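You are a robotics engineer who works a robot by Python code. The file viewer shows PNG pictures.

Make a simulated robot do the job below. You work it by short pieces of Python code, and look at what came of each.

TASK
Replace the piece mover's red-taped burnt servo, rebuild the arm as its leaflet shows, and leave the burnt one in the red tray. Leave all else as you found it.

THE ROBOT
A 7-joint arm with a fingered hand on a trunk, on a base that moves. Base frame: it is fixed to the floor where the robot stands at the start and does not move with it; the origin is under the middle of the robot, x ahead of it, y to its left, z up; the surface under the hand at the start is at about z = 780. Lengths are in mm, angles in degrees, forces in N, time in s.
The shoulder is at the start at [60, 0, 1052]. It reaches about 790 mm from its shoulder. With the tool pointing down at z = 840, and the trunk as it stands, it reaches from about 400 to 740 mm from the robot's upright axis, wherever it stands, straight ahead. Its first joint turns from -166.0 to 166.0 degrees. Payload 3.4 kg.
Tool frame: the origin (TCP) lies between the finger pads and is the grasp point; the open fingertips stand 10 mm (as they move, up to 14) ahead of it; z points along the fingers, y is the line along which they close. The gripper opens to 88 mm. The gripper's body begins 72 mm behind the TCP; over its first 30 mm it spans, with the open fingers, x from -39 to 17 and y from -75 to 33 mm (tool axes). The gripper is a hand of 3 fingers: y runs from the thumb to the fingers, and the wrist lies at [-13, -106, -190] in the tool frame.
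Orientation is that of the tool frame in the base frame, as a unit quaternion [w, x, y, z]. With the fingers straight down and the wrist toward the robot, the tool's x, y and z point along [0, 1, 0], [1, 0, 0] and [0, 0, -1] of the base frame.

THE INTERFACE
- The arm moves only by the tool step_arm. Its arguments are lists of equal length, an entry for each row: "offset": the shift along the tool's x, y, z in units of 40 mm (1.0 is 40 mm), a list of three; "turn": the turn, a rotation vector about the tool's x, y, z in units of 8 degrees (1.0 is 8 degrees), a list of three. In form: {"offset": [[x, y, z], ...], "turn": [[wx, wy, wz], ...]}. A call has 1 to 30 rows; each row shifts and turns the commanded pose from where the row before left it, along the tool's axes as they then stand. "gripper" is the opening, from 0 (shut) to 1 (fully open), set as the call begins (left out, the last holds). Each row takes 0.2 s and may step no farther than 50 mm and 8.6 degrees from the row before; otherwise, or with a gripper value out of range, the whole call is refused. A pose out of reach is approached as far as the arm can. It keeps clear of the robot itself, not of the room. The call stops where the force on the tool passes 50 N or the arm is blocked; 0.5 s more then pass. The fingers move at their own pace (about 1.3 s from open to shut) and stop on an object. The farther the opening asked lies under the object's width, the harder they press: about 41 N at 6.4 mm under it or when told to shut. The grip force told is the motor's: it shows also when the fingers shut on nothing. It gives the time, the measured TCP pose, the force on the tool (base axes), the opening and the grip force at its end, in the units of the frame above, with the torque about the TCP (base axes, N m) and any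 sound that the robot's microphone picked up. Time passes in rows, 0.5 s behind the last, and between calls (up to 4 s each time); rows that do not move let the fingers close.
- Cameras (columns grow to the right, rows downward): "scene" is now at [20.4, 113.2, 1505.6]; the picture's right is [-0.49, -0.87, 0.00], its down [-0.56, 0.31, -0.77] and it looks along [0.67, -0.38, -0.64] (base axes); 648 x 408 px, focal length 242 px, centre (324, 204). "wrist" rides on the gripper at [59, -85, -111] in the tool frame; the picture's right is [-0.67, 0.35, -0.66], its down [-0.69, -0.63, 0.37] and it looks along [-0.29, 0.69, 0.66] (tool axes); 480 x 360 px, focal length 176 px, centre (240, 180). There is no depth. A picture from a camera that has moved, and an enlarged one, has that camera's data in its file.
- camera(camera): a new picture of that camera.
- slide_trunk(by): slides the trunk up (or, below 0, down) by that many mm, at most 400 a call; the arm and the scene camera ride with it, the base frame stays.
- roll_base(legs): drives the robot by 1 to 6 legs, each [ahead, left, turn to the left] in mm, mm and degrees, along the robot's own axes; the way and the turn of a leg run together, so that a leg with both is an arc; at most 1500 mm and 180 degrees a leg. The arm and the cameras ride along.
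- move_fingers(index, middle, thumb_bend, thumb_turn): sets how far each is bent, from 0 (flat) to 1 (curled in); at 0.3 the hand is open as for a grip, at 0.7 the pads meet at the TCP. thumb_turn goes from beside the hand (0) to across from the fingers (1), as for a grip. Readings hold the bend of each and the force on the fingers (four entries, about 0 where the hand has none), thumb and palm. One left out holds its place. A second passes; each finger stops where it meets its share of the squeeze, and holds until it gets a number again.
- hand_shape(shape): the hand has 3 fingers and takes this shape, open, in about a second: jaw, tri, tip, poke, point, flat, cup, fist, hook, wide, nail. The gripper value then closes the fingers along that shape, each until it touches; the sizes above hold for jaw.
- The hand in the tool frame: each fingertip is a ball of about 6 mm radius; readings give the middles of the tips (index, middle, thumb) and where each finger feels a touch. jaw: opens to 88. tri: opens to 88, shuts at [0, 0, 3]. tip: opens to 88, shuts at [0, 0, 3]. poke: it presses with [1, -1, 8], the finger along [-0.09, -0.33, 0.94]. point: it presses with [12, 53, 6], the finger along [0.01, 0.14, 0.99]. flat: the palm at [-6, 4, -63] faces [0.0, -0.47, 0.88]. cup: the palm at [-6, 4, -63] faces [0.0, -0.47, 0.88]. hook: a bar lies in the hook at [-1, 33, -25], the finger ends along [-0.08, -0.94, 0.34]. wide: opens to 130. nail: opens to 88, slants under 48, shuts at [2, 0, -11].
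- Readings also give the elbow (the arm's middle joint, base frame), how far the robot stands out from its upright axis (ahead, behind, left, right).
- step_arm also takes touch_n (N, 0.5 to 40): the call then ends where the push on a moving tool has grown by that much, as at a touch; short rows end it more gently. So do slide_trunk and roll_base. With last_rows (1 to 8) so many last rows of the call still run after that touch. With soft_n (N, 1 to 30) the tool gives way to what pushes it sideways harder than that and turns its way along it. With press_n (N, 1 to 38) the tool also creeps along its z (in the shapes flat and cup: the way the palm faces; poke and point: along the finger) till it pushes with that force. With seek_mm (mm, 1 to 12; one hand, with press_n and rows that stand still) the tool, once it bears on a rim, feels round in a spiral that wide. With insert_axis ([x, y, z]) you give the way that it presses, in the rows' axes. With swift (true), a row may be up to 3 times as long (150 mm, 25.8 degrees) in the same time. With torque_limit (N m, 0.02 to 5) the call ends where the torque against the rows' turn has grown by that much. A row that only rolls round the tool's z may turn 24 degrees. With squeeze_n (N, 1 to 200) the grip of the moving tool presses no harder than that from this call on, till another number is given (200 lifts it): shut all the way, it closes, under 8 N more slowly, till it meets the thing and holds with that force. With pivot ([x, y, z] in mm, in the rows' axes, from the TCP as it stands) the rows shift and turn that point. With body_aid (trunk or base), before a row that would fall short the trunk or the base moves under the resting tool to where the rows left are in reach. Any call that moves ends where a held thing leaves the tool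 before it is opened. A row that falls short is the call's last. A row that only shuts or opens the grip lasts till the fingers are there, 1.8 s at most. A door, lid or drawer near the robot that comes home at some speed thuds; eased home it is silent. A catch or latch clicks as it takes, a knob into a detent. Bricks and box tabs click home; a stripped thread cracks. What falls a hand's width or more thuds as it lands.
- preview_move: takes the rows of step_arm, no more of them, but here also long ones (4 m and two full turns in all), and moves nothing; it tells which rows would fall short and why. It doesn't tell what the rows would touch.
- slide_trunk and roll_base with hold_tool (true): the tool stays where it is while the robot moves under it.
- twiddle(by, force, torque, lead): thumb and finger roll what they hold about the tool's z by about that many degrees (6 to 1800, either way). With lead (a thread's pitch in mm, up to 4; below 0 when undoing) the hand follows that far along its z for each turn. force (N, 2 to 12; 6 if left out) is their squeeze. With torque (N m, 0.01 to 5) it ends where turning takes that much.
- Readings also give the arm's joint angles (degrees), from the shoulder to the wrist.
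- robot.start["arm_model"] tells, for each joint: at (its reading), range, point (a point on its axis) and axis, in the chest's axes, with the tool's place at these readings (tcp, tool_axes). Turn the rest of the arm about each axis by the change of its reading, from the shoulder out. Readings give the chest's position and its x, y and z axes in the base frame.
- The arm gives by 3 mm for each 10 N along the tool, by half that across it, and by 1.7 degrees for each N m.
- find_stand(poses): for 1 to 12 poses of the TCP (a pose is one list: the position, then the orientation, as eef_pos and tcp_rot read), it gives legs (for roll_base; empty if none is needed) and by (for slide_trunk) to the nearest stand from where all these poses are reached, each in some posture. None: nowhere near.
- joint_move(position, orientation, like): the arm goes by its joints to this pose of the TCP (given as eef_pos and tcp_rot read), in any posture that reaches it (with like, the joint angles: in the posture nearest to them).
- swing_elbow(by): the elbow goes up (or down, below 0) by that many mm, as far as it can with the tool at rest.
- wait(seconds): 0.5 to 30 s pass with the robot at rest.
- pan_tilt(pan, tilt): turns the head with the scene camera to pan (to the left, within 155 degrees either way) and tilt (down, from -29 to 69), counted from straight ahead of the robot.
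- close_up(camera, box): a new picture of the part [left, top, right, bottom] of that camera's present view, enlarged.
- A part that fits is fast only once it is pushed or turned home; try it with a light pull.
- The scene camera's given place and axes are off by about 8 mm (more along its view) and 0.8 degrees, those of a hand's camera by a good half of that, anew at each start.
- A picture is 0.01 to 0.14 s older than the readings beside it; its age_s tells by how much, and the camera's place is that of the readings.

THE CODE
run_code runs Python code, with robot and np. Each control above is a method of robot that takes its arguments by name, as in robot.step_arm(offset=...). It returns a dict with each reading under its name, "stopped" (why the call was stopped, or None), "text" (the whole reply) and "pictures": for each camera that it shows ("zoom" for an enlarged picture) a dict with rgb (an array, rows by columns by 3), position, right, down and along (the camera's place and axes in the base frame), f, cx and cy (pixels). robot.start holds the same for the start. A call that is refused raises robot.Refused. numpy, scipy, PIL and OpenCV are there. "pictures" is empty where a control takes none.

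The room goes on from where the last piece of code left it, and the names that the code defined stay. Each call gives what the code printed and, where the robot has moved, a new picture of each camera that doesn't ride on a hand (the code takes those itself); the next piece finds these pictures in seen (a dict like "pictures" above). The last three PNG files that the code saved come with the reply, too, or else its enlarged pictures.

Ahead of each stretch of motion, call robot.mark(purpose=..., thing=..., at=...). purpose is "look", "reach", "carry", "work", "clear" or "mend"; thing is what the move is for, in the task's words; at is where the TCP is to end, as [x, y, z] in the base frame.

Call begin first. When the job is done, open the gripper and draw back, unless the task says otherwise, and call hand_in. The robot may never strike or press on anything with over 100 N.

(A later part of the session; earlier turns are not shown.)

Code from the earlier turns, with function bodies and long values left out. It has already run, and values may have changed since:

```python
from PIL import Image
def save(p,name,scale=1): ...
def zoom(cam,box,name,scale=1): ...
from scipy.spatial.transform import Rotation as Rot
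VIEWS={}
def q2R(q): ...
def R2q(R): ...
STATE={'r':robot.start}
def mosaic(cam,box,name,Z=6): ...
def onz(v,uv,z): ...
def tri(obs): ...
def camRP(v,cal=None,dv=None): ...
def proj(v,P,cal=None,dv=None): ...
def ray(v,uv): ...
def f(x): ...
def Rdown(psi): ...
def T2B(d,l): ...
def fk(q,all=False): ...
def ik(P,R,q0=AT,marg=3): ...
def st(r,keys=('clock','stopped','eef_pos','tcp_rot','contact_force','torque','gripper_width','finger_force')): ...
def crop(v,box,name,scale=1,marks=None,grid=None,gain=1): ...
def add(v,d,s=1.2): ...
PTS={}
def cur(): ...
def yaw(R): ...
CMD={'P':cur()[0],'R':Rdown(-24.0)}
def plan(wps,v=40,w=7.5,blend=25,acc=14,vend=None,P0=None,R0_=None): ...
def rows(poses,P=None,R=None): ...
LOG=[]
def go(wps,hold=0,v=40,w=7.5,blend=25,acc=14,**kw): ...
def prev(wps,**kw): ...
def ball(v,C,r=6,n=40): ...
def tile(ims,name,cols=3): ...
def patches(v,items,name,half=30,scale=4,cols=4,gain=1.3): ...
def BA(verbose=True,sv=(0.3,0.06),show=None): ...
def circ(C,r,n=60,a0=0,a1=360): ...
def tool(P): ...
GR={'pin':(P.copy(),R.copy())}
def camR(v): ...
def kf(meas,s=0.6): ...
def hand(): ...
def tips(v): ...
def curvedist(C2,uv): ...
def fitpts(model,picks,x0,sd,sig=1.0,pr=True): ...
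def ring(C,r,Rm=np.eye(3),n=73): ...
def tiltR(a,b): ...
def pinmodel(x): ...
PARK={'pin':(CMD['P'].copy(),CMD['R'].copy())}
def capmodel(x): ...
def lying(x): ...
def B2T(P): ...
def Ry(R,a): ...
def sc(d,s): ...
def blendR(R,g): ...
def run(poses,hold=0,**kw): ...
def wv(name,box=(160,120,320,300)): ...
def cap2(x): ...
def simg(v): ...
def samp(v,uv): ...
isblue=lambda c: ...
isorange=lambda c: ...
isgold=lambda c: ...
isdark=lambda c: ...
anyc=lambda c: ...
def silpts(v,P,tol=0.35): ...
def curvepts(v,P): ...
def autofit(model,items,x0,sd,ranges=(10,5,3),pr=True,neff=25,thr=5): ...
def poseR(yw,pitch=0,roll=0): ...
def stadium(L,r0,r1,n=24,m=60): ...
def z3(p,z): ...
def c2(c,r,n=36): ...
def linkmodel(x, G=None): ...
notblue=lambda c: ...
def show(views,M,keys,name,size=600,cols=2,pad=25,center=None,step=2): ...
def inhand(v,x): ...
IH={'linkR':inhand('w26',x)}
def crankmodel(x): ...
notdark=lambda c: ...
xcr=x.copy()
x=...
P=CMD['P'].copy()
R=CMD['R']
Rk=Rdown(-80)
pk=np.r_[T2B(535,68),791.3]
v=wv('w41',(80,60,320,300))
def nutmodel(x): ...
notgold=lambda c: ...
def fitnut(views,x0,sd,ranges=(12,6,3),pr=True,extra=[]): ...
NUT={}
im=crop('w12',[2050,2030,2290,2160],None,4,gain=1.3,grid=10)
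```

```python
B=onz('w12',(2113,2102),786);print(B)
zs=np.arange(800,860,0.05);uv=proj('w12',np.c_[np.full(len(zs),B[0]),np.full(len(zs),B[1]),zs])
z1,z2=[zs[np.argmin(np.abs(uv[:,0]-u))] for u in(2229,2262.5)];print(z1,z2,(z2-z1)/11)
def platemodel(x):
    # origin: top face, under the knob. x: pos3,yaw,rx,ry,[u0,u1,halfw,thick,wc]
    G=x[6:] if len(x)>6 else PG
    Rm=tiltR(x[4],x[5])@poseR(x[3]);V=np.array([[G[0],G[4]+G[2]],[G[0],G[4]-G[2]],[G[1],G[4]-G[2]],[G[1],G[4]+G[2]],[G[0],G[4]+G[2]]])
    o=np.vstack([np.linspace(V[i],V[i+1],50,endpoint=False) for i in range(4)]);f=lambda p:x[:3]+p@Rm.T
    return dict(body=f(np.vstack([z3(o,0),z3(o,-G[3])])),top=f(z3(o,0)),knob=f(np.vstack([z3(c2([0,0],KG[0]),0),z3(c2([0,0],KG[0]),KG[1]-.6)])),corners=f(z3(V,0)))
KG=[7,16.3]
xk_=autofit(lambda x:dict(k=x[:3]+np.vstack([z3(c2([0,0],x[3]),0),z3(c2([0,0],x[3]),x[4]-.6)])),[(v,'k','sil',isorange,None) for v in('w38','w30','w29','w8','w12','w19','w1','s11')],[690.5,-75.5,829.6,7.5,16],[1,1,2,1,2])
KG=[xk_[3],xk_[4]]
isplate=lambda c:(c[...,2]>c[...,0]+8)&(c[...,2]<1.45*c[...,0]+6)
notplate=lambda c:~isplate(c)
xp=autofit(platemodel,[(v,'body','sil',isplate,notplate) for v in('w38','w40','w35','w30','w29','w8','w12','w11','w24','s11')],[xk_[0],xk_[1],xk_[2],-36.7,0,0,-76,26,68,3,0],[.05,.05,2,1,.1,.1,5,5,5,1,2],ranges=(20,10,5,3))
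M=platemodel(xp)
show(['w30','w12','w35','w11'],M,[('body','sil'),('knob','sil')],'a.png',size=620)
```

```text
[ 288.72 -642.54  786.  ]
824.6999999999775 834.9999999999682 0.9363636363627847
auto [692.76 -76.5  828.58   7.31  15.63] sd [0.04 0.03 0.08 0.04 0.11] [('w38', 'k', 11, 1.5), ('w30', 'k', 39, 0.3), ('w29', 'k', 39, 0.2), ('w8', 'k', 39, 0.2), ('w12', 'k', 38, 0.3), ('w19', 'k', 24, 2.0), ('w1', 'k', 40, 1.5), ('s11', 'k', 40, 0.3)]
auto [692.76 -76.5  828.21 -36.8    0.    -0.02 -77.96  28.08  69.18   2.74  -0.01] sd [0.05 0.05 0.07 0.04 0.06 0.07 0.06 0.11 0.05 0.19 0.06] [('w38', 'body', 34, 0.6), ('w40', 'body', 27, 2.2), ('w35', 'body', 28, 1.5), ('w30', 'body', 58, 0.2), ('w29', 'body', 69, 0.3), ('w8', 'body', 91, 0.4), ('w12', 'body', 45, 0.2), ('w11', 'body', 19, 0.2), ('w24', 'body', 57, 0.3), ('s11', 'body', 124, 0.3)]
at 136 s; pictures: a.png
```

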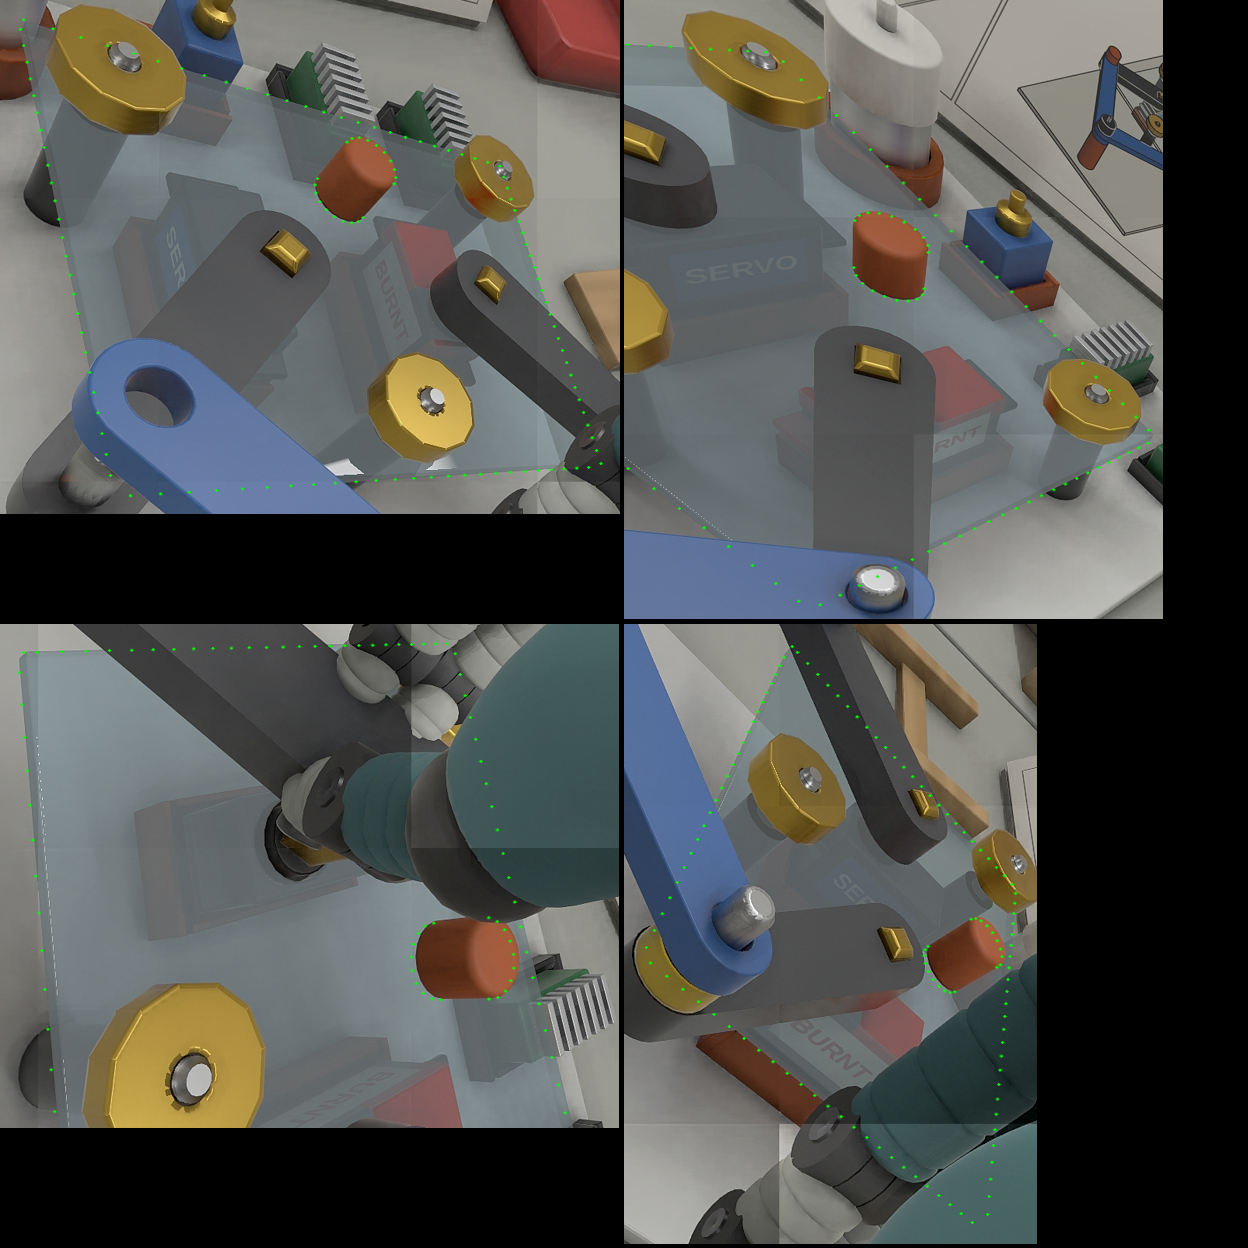

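```python
PG=xp[6:].copy();XP0=xp[:6].copy();NG=np.array([13.05,8.1])
P=CMD['P'].copy();R=CMD['R'];N=NUT['R']
Rg=Rdown(-36);tg=np.array([N[0],N[1],839.5])-Rg@np.array([0,-1.2,0])
robot.mark(purpose='reach',thing='right rear thumb nut',at=list(tg))
go([(P+[0,0,60],R),(tg+[-30,-5,38],Rg),(tg+[0,0,28],Rg)],blend=25,acc=10)
r=st(robot.hand_shape(shape='tip'));hand()
v=wv('w42',(80,60,320,300))
x=fitnut(['w42'],N[:6],[1,1,.2,10,.1,.1])
crop(v,[0,0,1440,1440],'a.png',0.8,marks=[proj(v,nutmodel(x)['top'][::2])],gain=1.3)
```

```text
t 138.4 stop: None | P [ 672.7 -129.8  866.3] est [ 672.57 -129.82  866.68] yaw -36.00 tilt [0.1  0.05] err [ 0.42  0.05 -1.2 ] F [-0.1  0.8  0.1] T [0.01, -0.01, 0.0] w 36.8 ff 0.1
{'clock': 139.3, 'stopped': None, 'eef_pos': [672.6, -129.9, 866.1], 'tcp_rot': [0.0, 0.891, 0.454, 0.001], 'contact_force': [0.0, 0.3, 0.3], 'torque': [-0.03, 0.03, 0.02], 'gripper_width': 83.3, 'finger_force': 0.0}
{'shape': 'tip', 'bend': [0.31, 0.91, 0.33, 0.98], 'finger forces': [0.1, 0.0, 0.1, 0.0, 0.1, 0.0], 'fingertips': [[0.9, 48.8, 1.3], [-8.4, -2.5, -38.2], [-0.2, -50.1, 0.8]], 'joint angles': [-15.1, 31.4, -10.7, 105.2, -35.1, 10.5, 52.5], 'trunk travel left (down, up)': [-525.0, 65.0]}
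nut [ 671.58 -128.68  839.92   -6.42    0.     -0.  ] 53.8
at 139 s; pictures: scene, a.png
```

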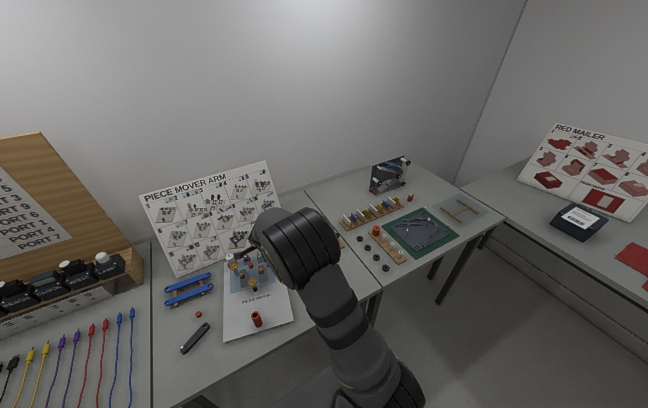

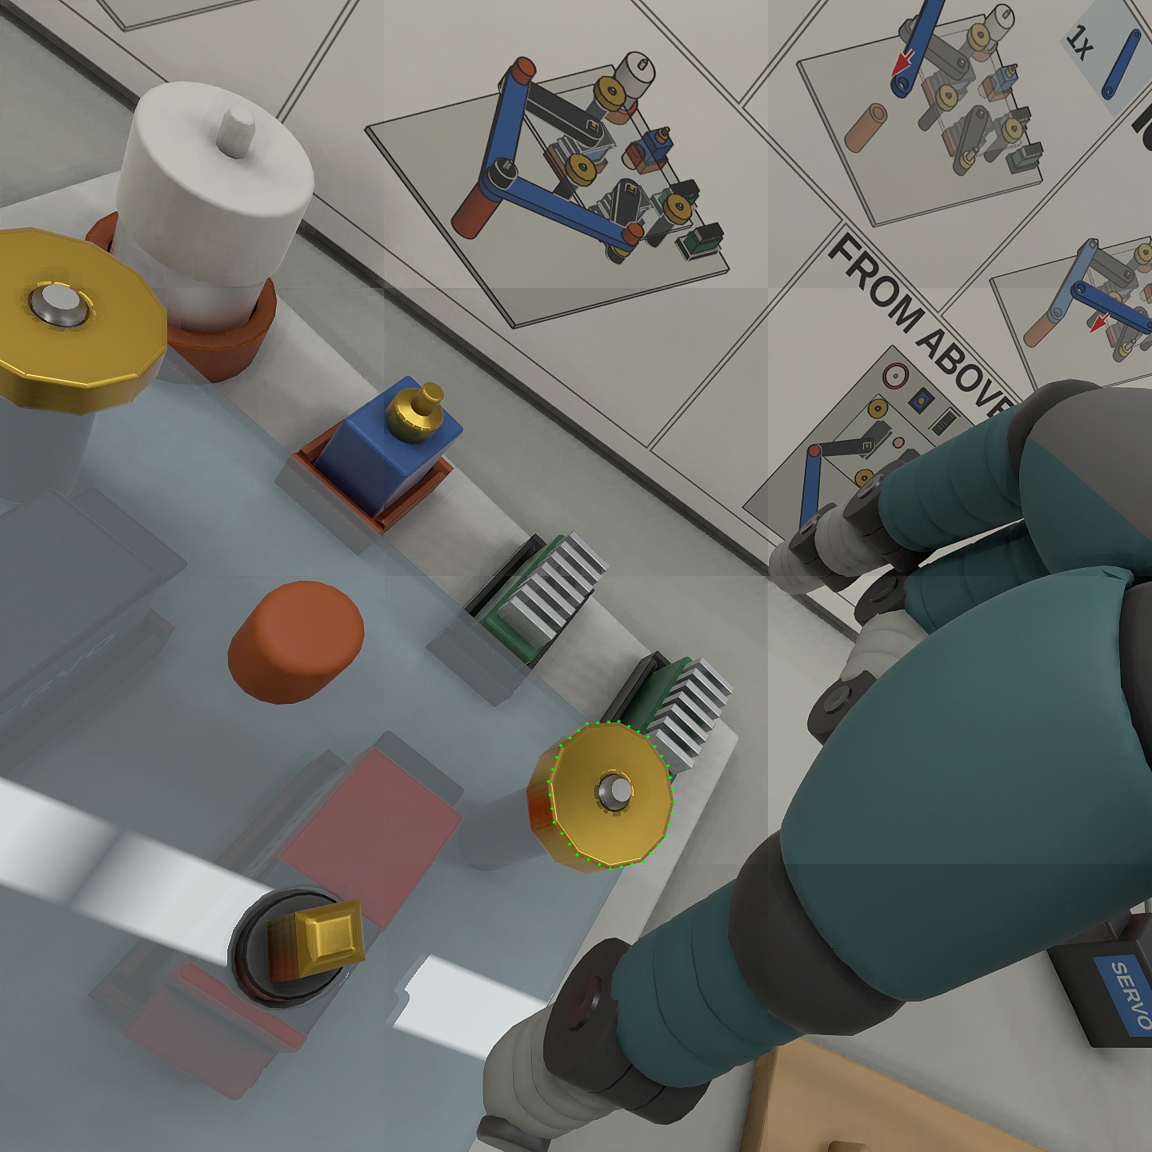

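```python
tg=np.array([x[0],x[1],837.0])-Rg@np.array([0,-1.0,0])
go([(tg+[0,0,9],Rg)],v=8,acc=4,gripper=0.42,hold=1)
go([(tg,Rg)],v=1.5,acc=1.5,touch_n=1.5);hand()
v=wv('w43')
crop(v,[150,350,650,850],'a.png',1.8,marks=[ball(v,c) for c in tips(v)[[0,2]]],gain=1.3)
```

```text
t 140.8 stop: None | P [ 672.4 -129.7  846.6] est [ 672.39 -129.4   846.18] yaw -36.00 tilt [0.1  0.05] err [ 0.01 -0.43  0.6 ] F [-0.5  0.   0.5] T [-0.03, -0.02, 0.03] w 37.1 ff 0.0
t 142.6 stop: None | P [ 672.6 -128.   838.6] est [ 672.39 -129.27  837.  ] yaw -36.00 tilt [0.05 0.15] err [0.21 1.27 1.6 ] F [-0.5  0.6  6.4] T [0.1, 0.14, 0.03] w 37.3 ff 0.2
{'shape': 'tip', 'bend': [0.53, 0.93, 0.53, 1.0], 'finger forces': [0.0, 0.1, 0.0, 0.0, 0.0, 0.0], 'fingertips': [[0.1, 24.0, 2.9], [-7.3, -4.9, -39.5], [-0.1, -25.7, 2.0]], 'joint angles': [-19.2, 36.1, -15.2, 105.0, -35.4, 6.3, 55.7], "joints allow a turn about the tool's z of": [110.0, -130.0], 'trunk travel left (down, up)': [-525.0, 65.0]}
at 143 s; pictures: scene, a.png
```

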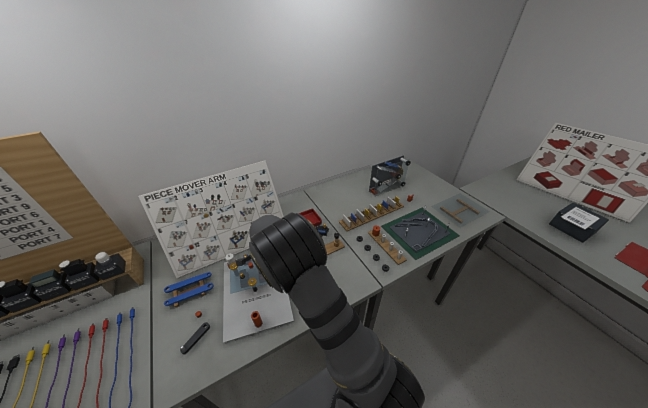

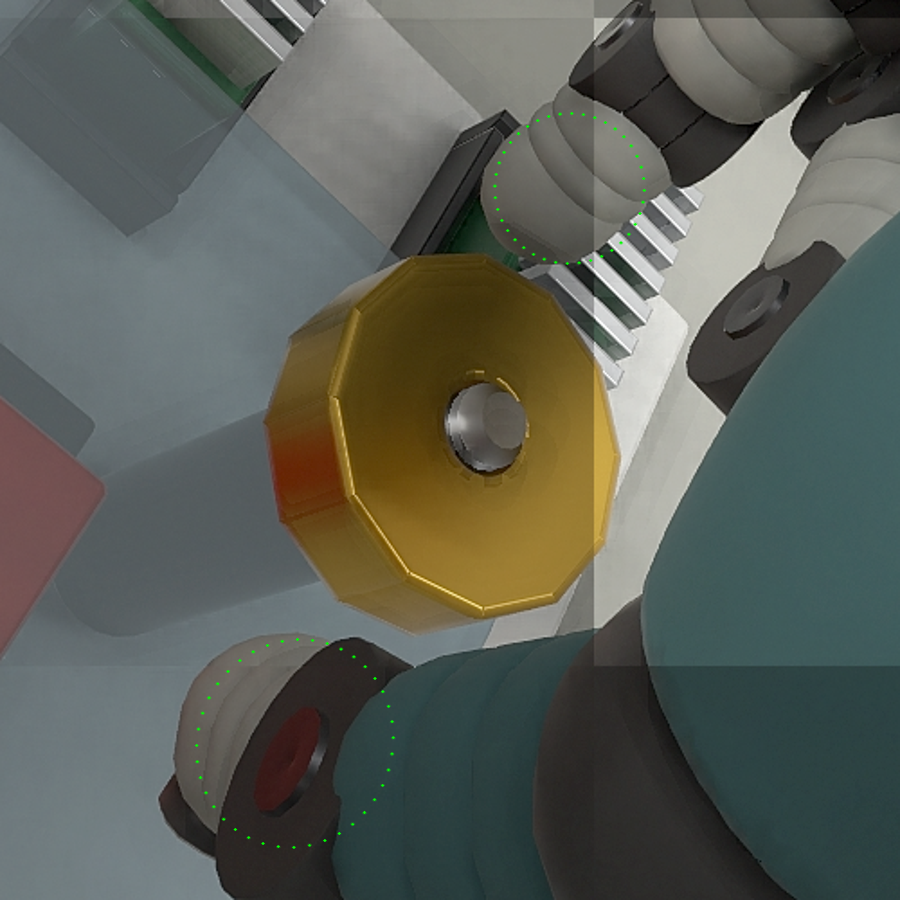

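```python
robot.mark(purpose='work',thing='right rear thumb nut, undone',at=[CMD['P'][0],CMD['P'][1],850])
run([(CMD['P']*[1,1,0]+[0,0,840.3],CMD['R'])])
def tw(**kw):
    r=robot.twiddle(**kw);STATE['r']=r;LOG.append({k:x for k,x in r.items() if k!='pictures'});P,R=cur()
    CMD['P']=np.r_[CMD['P'][:2] if np.linalg.norm((P-CMD['P'])[:2])<2 else P[:2],P[2]];CMD['var']=0.6**2;CMD['camused']=False
    if np.degrees(Rot.from_matrix(CMD['R'].T@R).magnitude())>1: CMD['R']=R
    print('t',r['clock'],'stop:',r['stopped'],'| P',P,'yaw %.2f'%yaw(R),'F',r['contact_force'],'T',r['torque'],'w',r['gripper_width'],'ff',r['finger_force'])
    print('  >>',[l for l in r['text'].split('\n') if l.split(':')[0] not in robot.start and not l.startswith(('mean force','joints allow'))]);hand()
    return r
tw(by=-720,lead=-0.5,force=6)
v=wv('w44')
crop(v,[150,350,650,850],'a.png',1.8,marks=[proj(v,nutmodel(x)['top'][::2])],gain=1.3)
```

```text
t 143.2 stop: None | P [ 673.  -127.9  839.1] est [ 672.54 -128.94  840.01] yaw -36.00 tilt [0.05 0.15] err [ 0.61  1.37 -1.2 ] F [0.4 0.6 0.8] T [0.04, -0.01, 0.0] w 37.3 ff 0.0
t 245.8 stop: the grip shut on nothing | P [ 672.5 -128.2  851.8] yaw -34.98 F [-0.5, 0.1, 0.6] T [0.02, 0.01, -0.02] w 6.1 ff 6.3
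  >> ['fingers rolled: -397.0', 'strokes: 7']
{'shape': 'tip', 'bend': [0.71, 0.98, 0.68, 1.0], 'finger forces': [0.1, 0.0, 0.0, 0.0, 0.0, 0.0], 'fingertips': [[1.2, 4.4, 2.0], [-7.1, -2.7, -46.0], [-0.5, -4.9, 1.4]], 'joint angles': [-21.7, 35.0, -18.7, 104.0, -8.2, 8.7, 28.1], 'trunk travel left (down, up)': [-526.0, 64.0]}
at 246 s; pictures: scene, a.png
```

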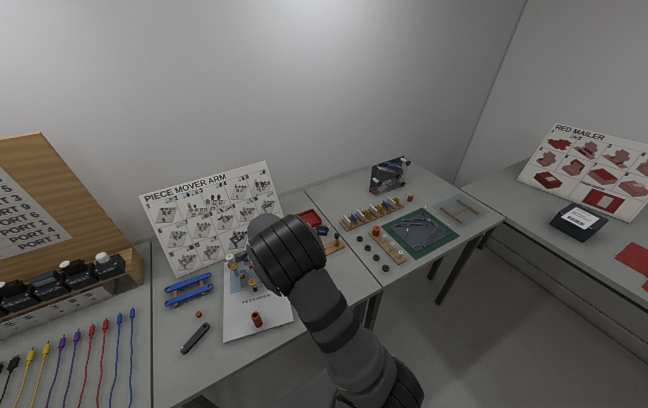

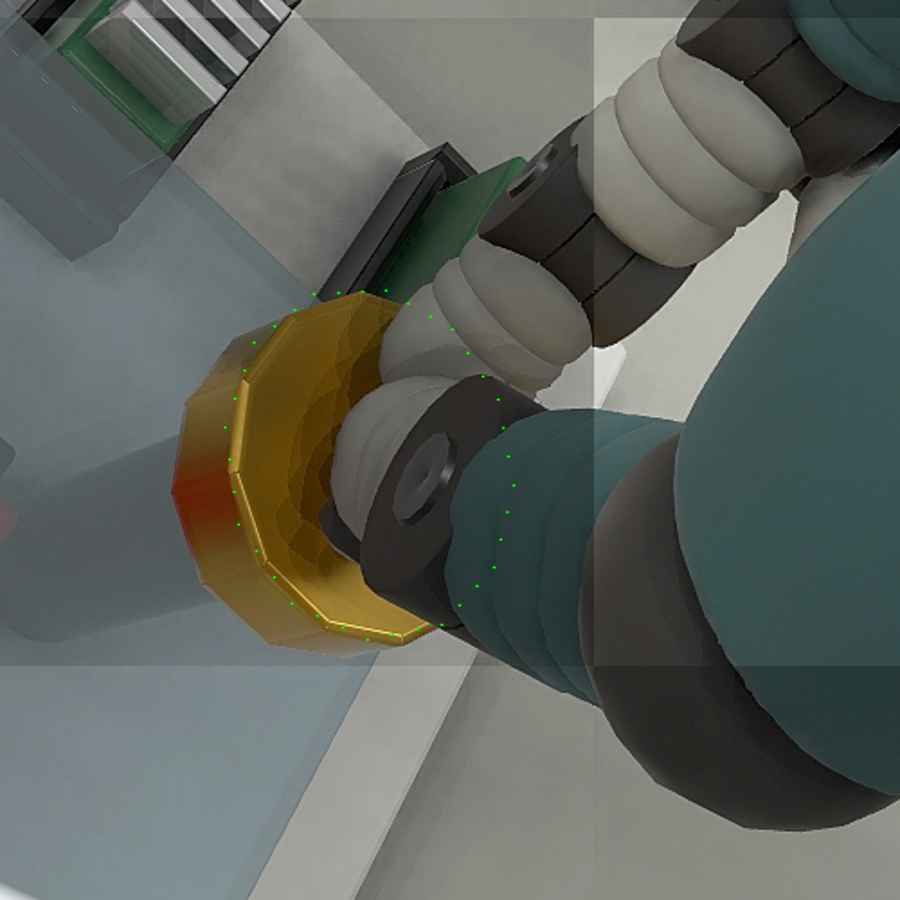

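```python
x43=fitnut(['w43'],x,[.3,.3,1,10,.1,.1])
x44=fitnut(['w44'],x,[.3,.3,1,10,.1,.1])
v=wv('w44b',(80,60,320,300))
xl44=fitnut(['w44b'],NUT['L'][:6],[1,1,.2,10,.1,.1])
crop(v,[0,0,1440,1440],'a.png',0.8,marks=[proj(v,nutmodel(x44)['top'][::2]),proj(v,PTS['shaftR']),proj(v,PTS['blue']),proj(v,PTS['studL']),proj(v,platemodel(XP0)['top'][::2])],gain=1.3)
print(VIEWS['w43']['tcp'],VIEWS['w44']['tcp'])
```

```text
nut [ 671.27 -128.91  839.43   -6.5     0.      0.  ] 51.5
nut [ 671.19 -128.75  840.37    6.56   -0.     -0.  ] 27.4
nut [737.19 -40.16 839.69  -6.36  -0.     0.01] 35.6
[ 672.45 -128.85  838.73] [ 672.55 -128.75  851.98]
at 246 s; pictures: a.png
```

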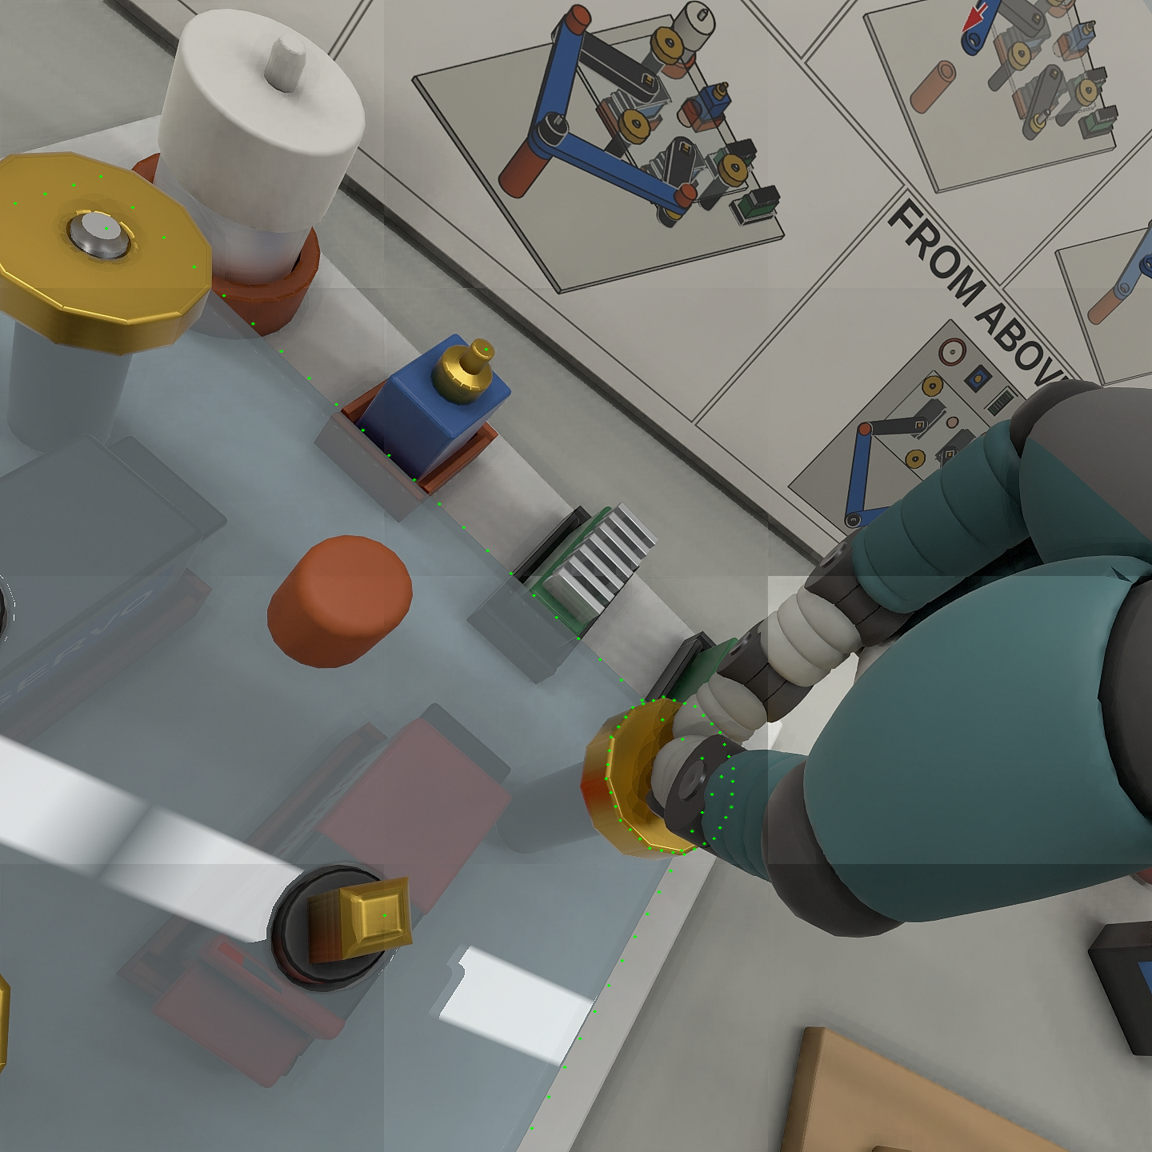

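```python
robot.mark(purpose='mend',thing='grip on the right rear thumb nut',at=[672.3,-129.4,840])
Rg=Rdown(-36);tg=np.array([671.3,-128.9,839.8])-Rg@np.array([0,-1.0,0])
run([(CMD['P']+[0,0,1.5],CMD['R'])],hold=2,gripper=0.42)
go([(tg,Rg)],v=4,acc=3,touch_n=2);hand()
v=wv('w45')
x45=fitnut(['w45'],x44,[.3,.3,1,10,.1,.1])
tile([crop(n,[280,470,520,710],None,2.5,gain=1.3,grid=20) for n in('w43','w45')],'a.png',2)
```

```text
t 246.9 stop: None | P [ 672.5 -128.8  855.1] est [ 672.52 -128.87  854.2 ] yaw -34.98 tilt [-1.24  0.65] err [-0.04  0.14  1.8 ] F [-0.02 -0.23  0.24] T [-0.02, 0.0, 0.03] w 36.6 ff 0.0
t 248.4 stop: None | P [ 672.6 -130.6  840.1] est [ 672.11 -129.49  839.8 ] yaw -36.00 tilt [0.26 0.  ] err [ 0.49 -1.11  0.3 ] F [ 0.2 -0.5  2.8] T [0.07, 0.07, 0.02] w 36.8 ff 0.0
{'shape': 'tip', 'bend': [0.53, 0.93, 0.52, 1.0], 'finger forces': [0.1, 0.0, 0.0, 0.0, 0.0, 0.0], 'fingertips': [[0.2, 24.0, 3.5], [-7.6, -2.7, -40.3], [-0.1, -24.9, 2.5]], 'joint angles': [-24.5, 37.1, -21.6, 105.3, -7.6, 4.7, 30.4], "joints allow a turn about the tool's z of": [110.0, -130.0], 'trunk travel left (down, up)': [-526.0, 64.0]}
nut [ 670.86 -128.71  840.94    6.2    -0.01   -0.  ] 48.7
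at 248 s; pictures: scene, a.png
```

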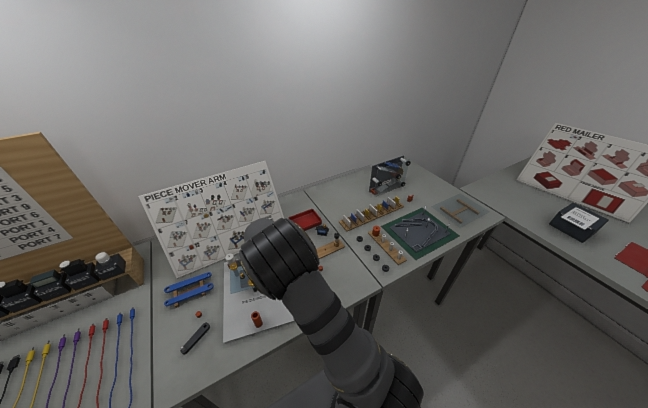

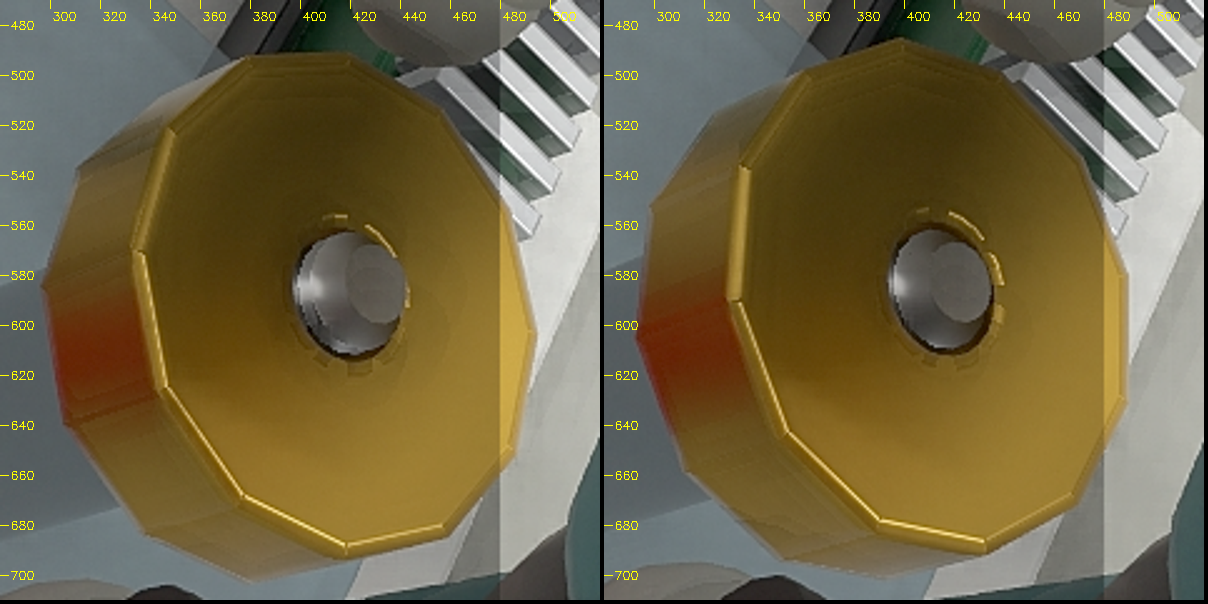

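```python
run([(CMD['P']+[0,0,0.7],CMD['R'])],hold=4,gripper=0,squeeze_n=7);hand()
P=CMD['P'].copy()
go([(P+[0,0,4],None)],v=0.8,acc=0.8,touch_n=3);hand()
v=wv('w46')
x46=fitnut(['w46'],x45,[.3,.3,2,10,.1,.1])
tile([crop(n,[280,470,520,710],None,2.5,gain=1.3,grid=20) for n in('w45','w46')],'a.png',2)
```

```text
t 250.2 stop: None | P [ 673.1 -129.2  838.4] est [ 672.45 -129.39  839.78] yaw -36.00 tilt [0.26 0.  ] err [ 0.99  0.29 -2.1 ] F [-0.28  0.05  1.83] T [0.05, 0.04, 0.07] w 22.7 ff 7.2
  >> ['touch: [[-0.2, 10.9, 2.9], -, [0.9, -15.4, 2.3]]']
{'shape': 'tip', 'bend': [0.62, 0.98, 0.58, 1.0], 'finger forces': [6.2, 0.0, 0.1, 0.0, 6.0, 0.0], 'fingertips': [[0.9, 14.2, 3.5], [-6.8, -3.3, -46.3], [0.0, -19.0, 2.3]], 'joint angles': [-24.3, 37.1, -21.4, 105.1, -7.6, 4.8, 30.3], "joints allow a turn about the tool's z of": [110.0, -130.0], 'trunk travel left (down, up)': [-526.0, 64.0]}
t 251.8 stop: stopped in row 5: the force on the tool changed by as much as was asked; the commanded pose now lies on the row's line, as far along as the tool got | P [ 673.2 -129.   838.7] est [ 672.45 -129.39  839.78] yaw -36.00 tilt [0.26 0.  ] err [ 0.75  0.39 -5.08] F [-0.3 -0.4  0.4] T [0.01, 0.04, -0.03] w 23.0 ff 7.2
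  >> ['touch: [[0.4, 10.6, 3.2], -, [1.1, -15.3, 2.1]]']
{'shape': 'tip', 'bend': [0.63, 1.0, 0.59, 1.0], 'finger forces': [5.8, 0.0, 0.1, 0.0, 5.7, 0.0], 'fingertips': [[0.9, 14.2, 3.5], [-7.2, -2.2, -49.0], [0.0, -19.0, 2.3]], 'joint angles': [-24.5, 37.1, -21.6, 105.2, -7.6, 4.8, 30.3], "joints allow a turn about the tool's z of": [110.0, -130.0], 'trunk travel left (down, up)': [-526.0, 64.0]}
nut [ 670.82 -128.62  840.5     6.55   -0.01   -0.01] 37.2
at 252 s; pictures: scene, a.png
```

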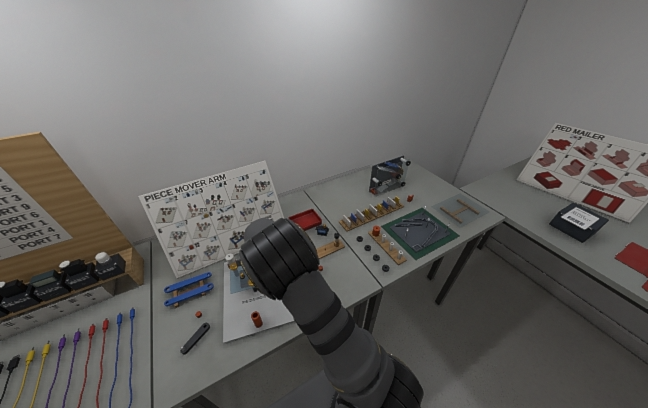

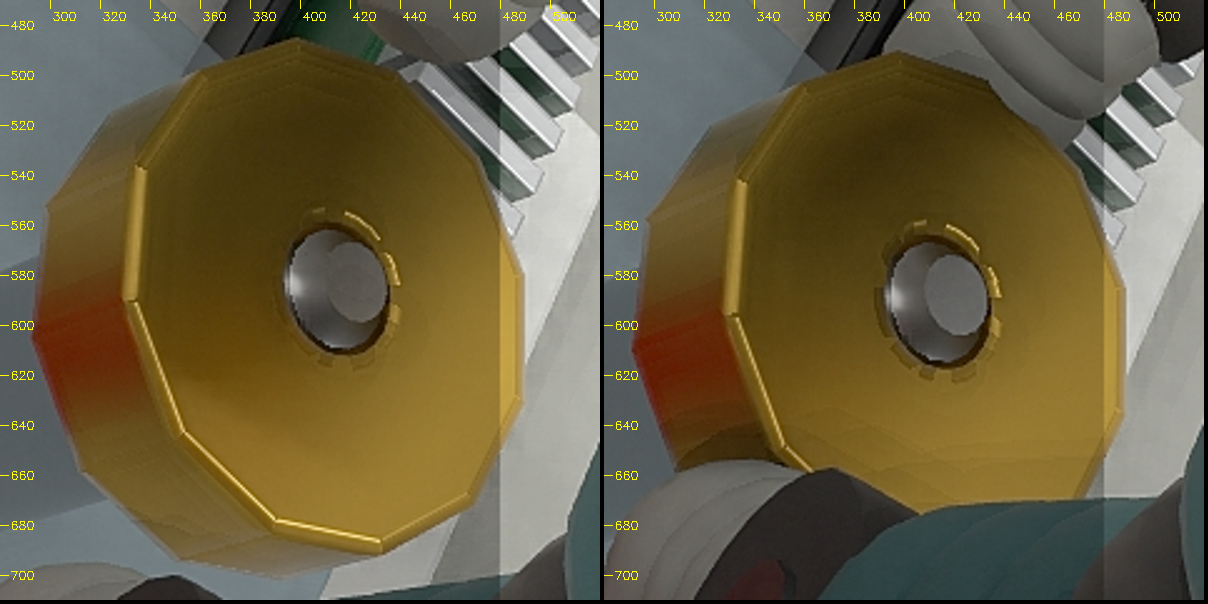

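```python
robot.mark(purpose='work',thing='right rear thumb nut, undone',at=[672.4,-129.4,850])
def turnposes(dpsi,pivot_t=(0.3,-1.9,0),dz=0,step=12,acc=5):
    P0,R0=CMD['P'],CMD['R'];pv=np.array(pivot_t,float);C=P0+R0@pv;n=1
    while True:
        i=np.arange(n);vv=np.minimum(np.minimum(acc*(i+.7),acc*(n-i-.3)),step)
        if vv.sum()>=abs(dpsi):break
        n+=1
    s=np.cumsum(vv)/vv.sum();out=[]
    for a in s:
        R=R0@Rot.from_rotvec([0,0,-np.radians(dpsi*a)]).as_matrix();out.append((C-R@pv+[0,0,dz*a],R))
    return out
ps=turnposes(120,dz=0.4,step=8.4);off,tr=rows(ps);print(robot.preview_move(offset=off,turn=tr)['text'])
run(ps);hand()
v=wv('w47')
x47=fitnut(['w47'],x46,[.5,.5,2,10,.1,.1])
tile([crop(n,[280,470,520,710],None,2.5,gain=1.3,grid=20) for n in('w46','w47')],'a.png',2)
```

```text
every row is in reach
fingertips at the last pose, as now bent (base frame): [[672.0, -113.0, 838.0], [678.0, -129.0, 890.0], [669.0, -146.0, 839.0]]
t 255.5 stop: None | P [ 671.5 -127.9  840.9] est [ 671.53 -127.61  840.72] yaw 83.93 tilt [0.35 0.1 ] err [-0.18 -1.55  0.97] F [-1.6 -0.6  0.7] T [0.0, -0.01, -0.04] w 21.3 ff 6.9
  >> ['touch: [[-0.2, 9.9, 3.4], -, [-0.1, -14.8, 1.6]]']
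{'shape': 'tip', 'bend': [0.63, 1.0, 0.58, 1.0], 'finger forces': [5.7, 0.1, 0.1, 0.0, 6.8, 0.1], 'fingertips': [[0.1, 14.0, 3.4], [-7.2, -2.2, -49.0], [0.0, -19.0, 2.3]], 'joint angles': [29.8, 83.0, 69.0, 46.3, -33.0, 84.5, -99.7], "joints allow a turn about the tool's z of": [230.0, -10.0], 'trunk travel left (down, up)': [-526.0, 64.0]}
nut [ 671.79 -128.76  841.     -3.99   -0.02    0.  ] 42.6
at 256 s; pictures: scene, a.png
```

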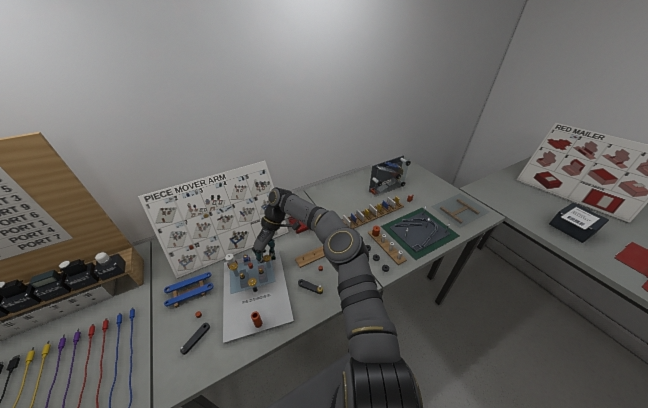

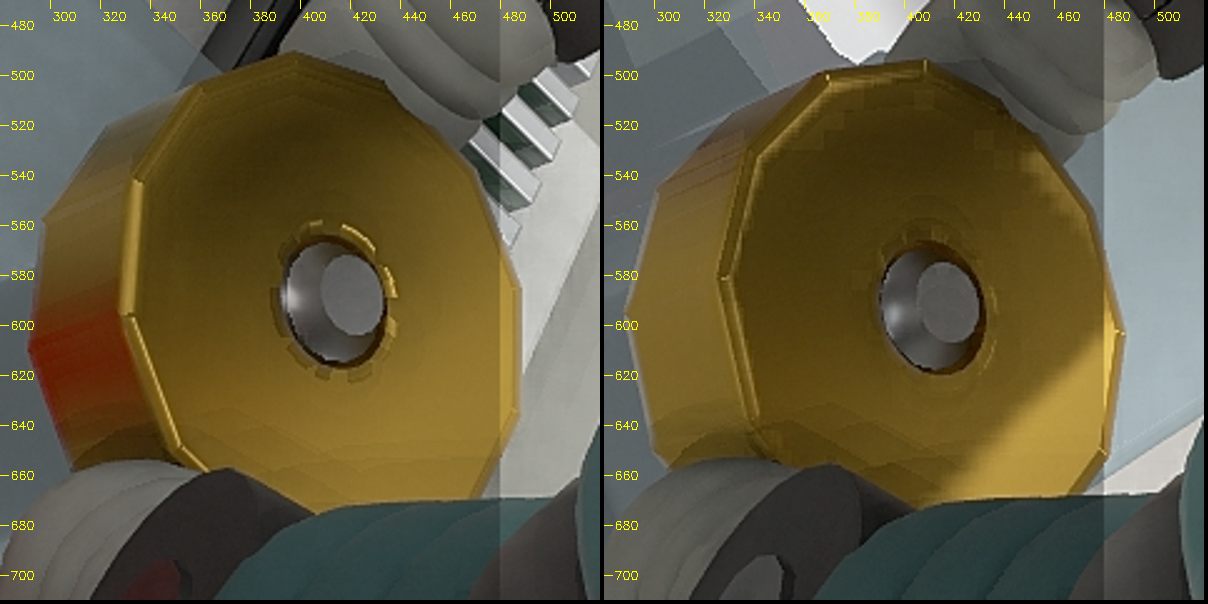

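```python
def studrise(v,S,x0):
    """height of the nut's top, from its offset to the stud's tip in one view"""
    xn=fitnut([v],x0,[.5,.5,2,10,.1,.1],pr=False)
    isgrey=lambda c:np.ptp(c,axis=-1)<22
    xs=autofit(lambda x:dict(c=np.r_[x[:2],S[2]]+z3(c2([0,0],x[2],24),0)),[(v,'c','curve',isgrey,None)],[xn[0],xn[1],1.95],[1,1,.05],ranges=(6,3,2),pr=False)
    def m(x): return nutmodel(np.r_[xs[:2],x[0],x[1],0,0])
    xz=autofit(m,[(v,'body','sil',isgold,None)],[xn[2],xn[3]],[3,10],ranges=(6,3),pr=False)
    return xz[0],xz[1],xs
for n,x0 in(('w43',x43),('w45',x45),('w46',x46),('w47',x47)): print(n,studrise(n,PTS['studR'],x0))
run([],hold=1,gripper=0.42)
N=np.array([671.3,-128.9]);Rg=Rdown(-20);PK=np.array([1,-1,8.5])
st0=np.r_[N+8.5*np.array([np.cos(np.radians(160)),np.sin(np.radians(160))]),841.0]-Rg@PK
P=CMD['P'].copy()
go([(P+[0,0,14],Rdown(70)),(st0+[0,0,26],Rg)],blend=8,acc=12)
r=st(robot.hand_shape(shape='poke'));hand()
v=wv('w48');crop(v,[0,200,960,1000],'a.png',1.1,marks=[proj(v,v['tcp']+v['R']@PK)],gain=1.3)
```

```text
w43 (np.float64(839.7259977971305), np.float64(-6.926318716234212), array([ 671.11, -128.63,    1.96]))
w45 (np.float64(840.8406292505894), np.float64(5.975822909280548), array([ 670.88, -128.81,    1.98]))
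w46 (np.float64(840.7467770004909), np.float64(5.948173317549201), array([ 670.76, -128.38,    1.97]))
w47 (np.float64(841.1424690570689), np.float64(26.46045500462776), array([ 671.68, -128.85,    1.98]))
t 257.0 stop: None | P [ 671.9 -127.8  840.7] est [ 671.82 -126.89  840.32] yaw 83.93 tilt [ 0.23 -0.01] err [ 0.12 -1.33  0.55] F [-0.35 -0.33  1.11] T [0.01, -0.01, -0.01] w 37.0 ff 0.0
t 260.9 stop: None | P [ 664.4 -125.8  875.8] est [ 664.29 -126.14  875.73] yaw -19.95 tilt [0.25 0.04] err [0.49 1.47 0.3 ] F [-0.5 -0.1  0. ] T [0.01, 0.02, 0.03] w 37.1 ff 0.1
{'clock': 262.5, 'stopped': None, 'eef_pos': [664.2, -125.9, 875.7], 'tcp_rot': [0.001, 0.818, 0.575, 0.001], 'contact_force': [0.1, -0.2, -0.3], 'torque': [-0.01, 0.0, -0.02], 'gripper_width': 0.0, 'finger_force': 0.0}
{'shape': 'poke', 'bend': [0.68, 0.9, 1.0, 0.93], 'finger forces': [0.0, 0.0, 0.0, 0.0, 0.1, 0.0], 'fingertips': [[1.1, 4.8, 3.8], [-7.9, -2.8, -35.3], [9.0, 1.6, -32.2]], 'joint angles': [8.3, 28.8, 11.9, 108.0, -26.9, 7.3, 21.7], 'trunk travel left (down, up)': [-526.0, 64.0]}
at 262 s; pictures: scene, a.png
```

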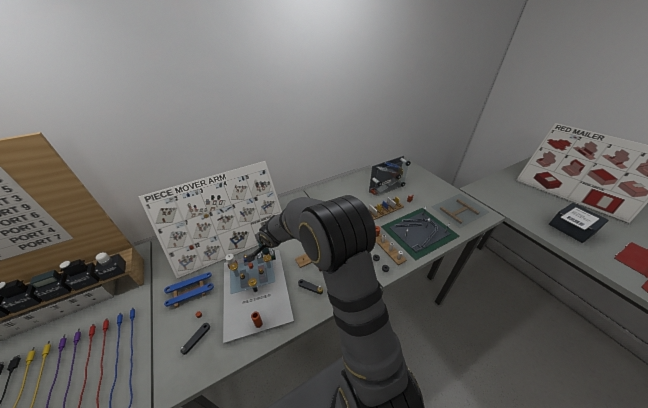

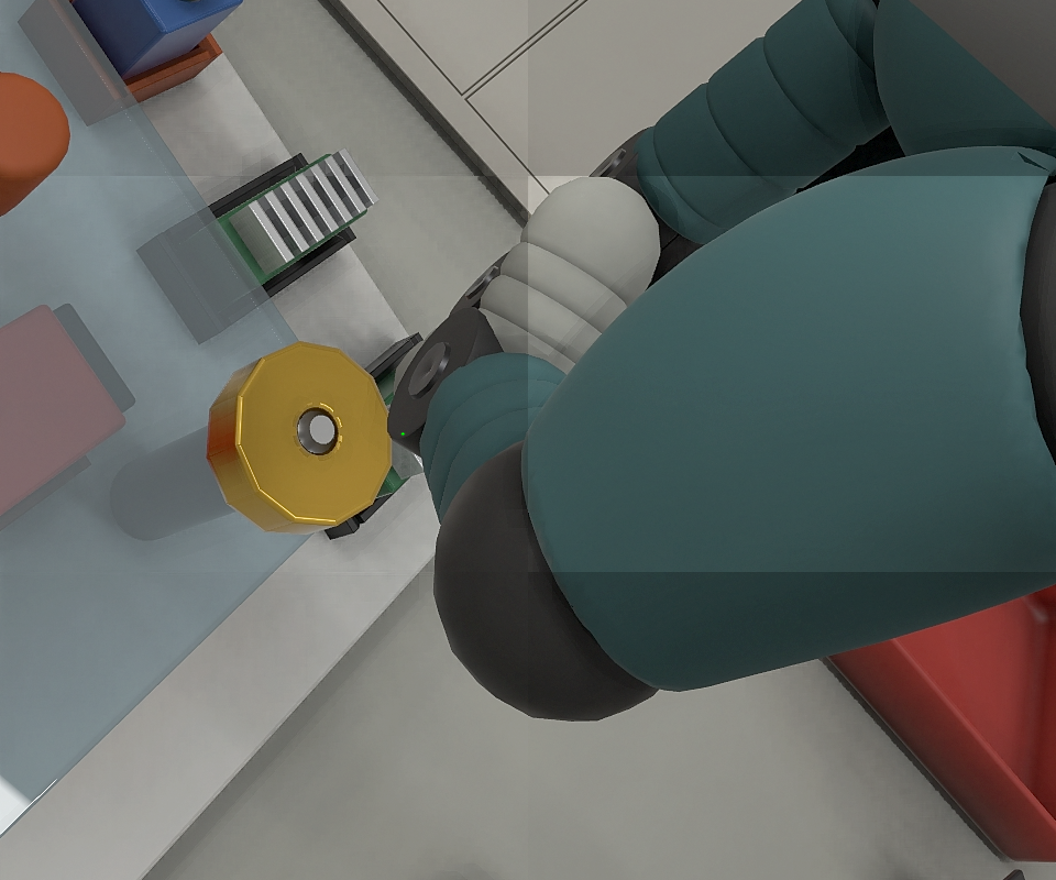

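```python
FD=np.array([-0.09,-0.33,0.94]);FD/=np.linalg.norm(FD)
def Rpoke(psi):
    ax=np.cross(FD,[0,0,1.]);return Rdown(psi)@Rot.from_rotvec(ax/np.linalg.norm(ax)*np.arccos(FD[2])).as_matrix()
Rg=Rpoke(-20);print(Rg@FD)
PK=np.array([0.7,2.0,9.6]);a0=160
st0=np.r_[N+8.5*np.array([np.cos(np.radians(a0)),np.sin(np.radians(a0))]),841.1]-Rg@PK
go([(st0+[0,0,5],Rg)],acc=8,v=20)
go([(st0+[0,0,-2.5],Rg)],v=1.5,acc=1.5,touch_n=1.5);hand()
v=mosaic('scene',[215,220,323,288],'s49');c=proj(v,np.r_[N,850]);crop(v,[c[0]-70,c[1]-90,c[0]+90,c[1]+50],'a.png',6,gain=1.3)
v=wv('w49');crop(v,[100,350,700,850],'b.png',1.5,gain=1.3)
```

```text
[ 0. -0. -1.]
t 264.0 stop: None | P [ 656.2 -125.5  854.7] est [ 657.37 -125.63  854.51] yaw -20.63 tilt [19.24 -1.65] err [-1.85  0.21  0.3 ] F [-0.4 -0.4 -0.8] T [-0.01, 0.01, 0.02] w 0.0 ff 0.0
t 265.7 stop: stopped in row 6: the force on the tool changed by as much as was asked; the commanded pose now lies on the row's line, as far along as the tool got | P [ 658.  -126.3  850.7] est [ 657.71 -125.67  850.67] yaw -20.63 tilt [19.24 -1.65] err [-0.05 -0.59  3.8 ] F [-1.2  1.1  2.3] T [-0.05, 0.0, -0.04] w 0.0 ff 0.1
  >> ['touch: [[2.4, 3.1, 9.5], -, -]']
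{'shape': 'poke', 'bend': [0.71, 0.93, 1.0, 1.0], 'finger forces': [1.8, 0.1, 0.1, 0.0, 0.0, 0.0], 'fingertips': [[3.0, 0.0, 2.5], [-8.8, -3.2, -38.6], [5.6, -2.3, -34.9]], 'joint angles': [-4.2, 31.9, -5.9, 122.4, -18.1, -31.8, 19.1], "joints allow a turn about the tool's z of": [40.0, -330.0], 'trunk travel left (down, up)': [-527.0, 63.0]}
at 266 s; pictures: scene, a.png, b.png
```

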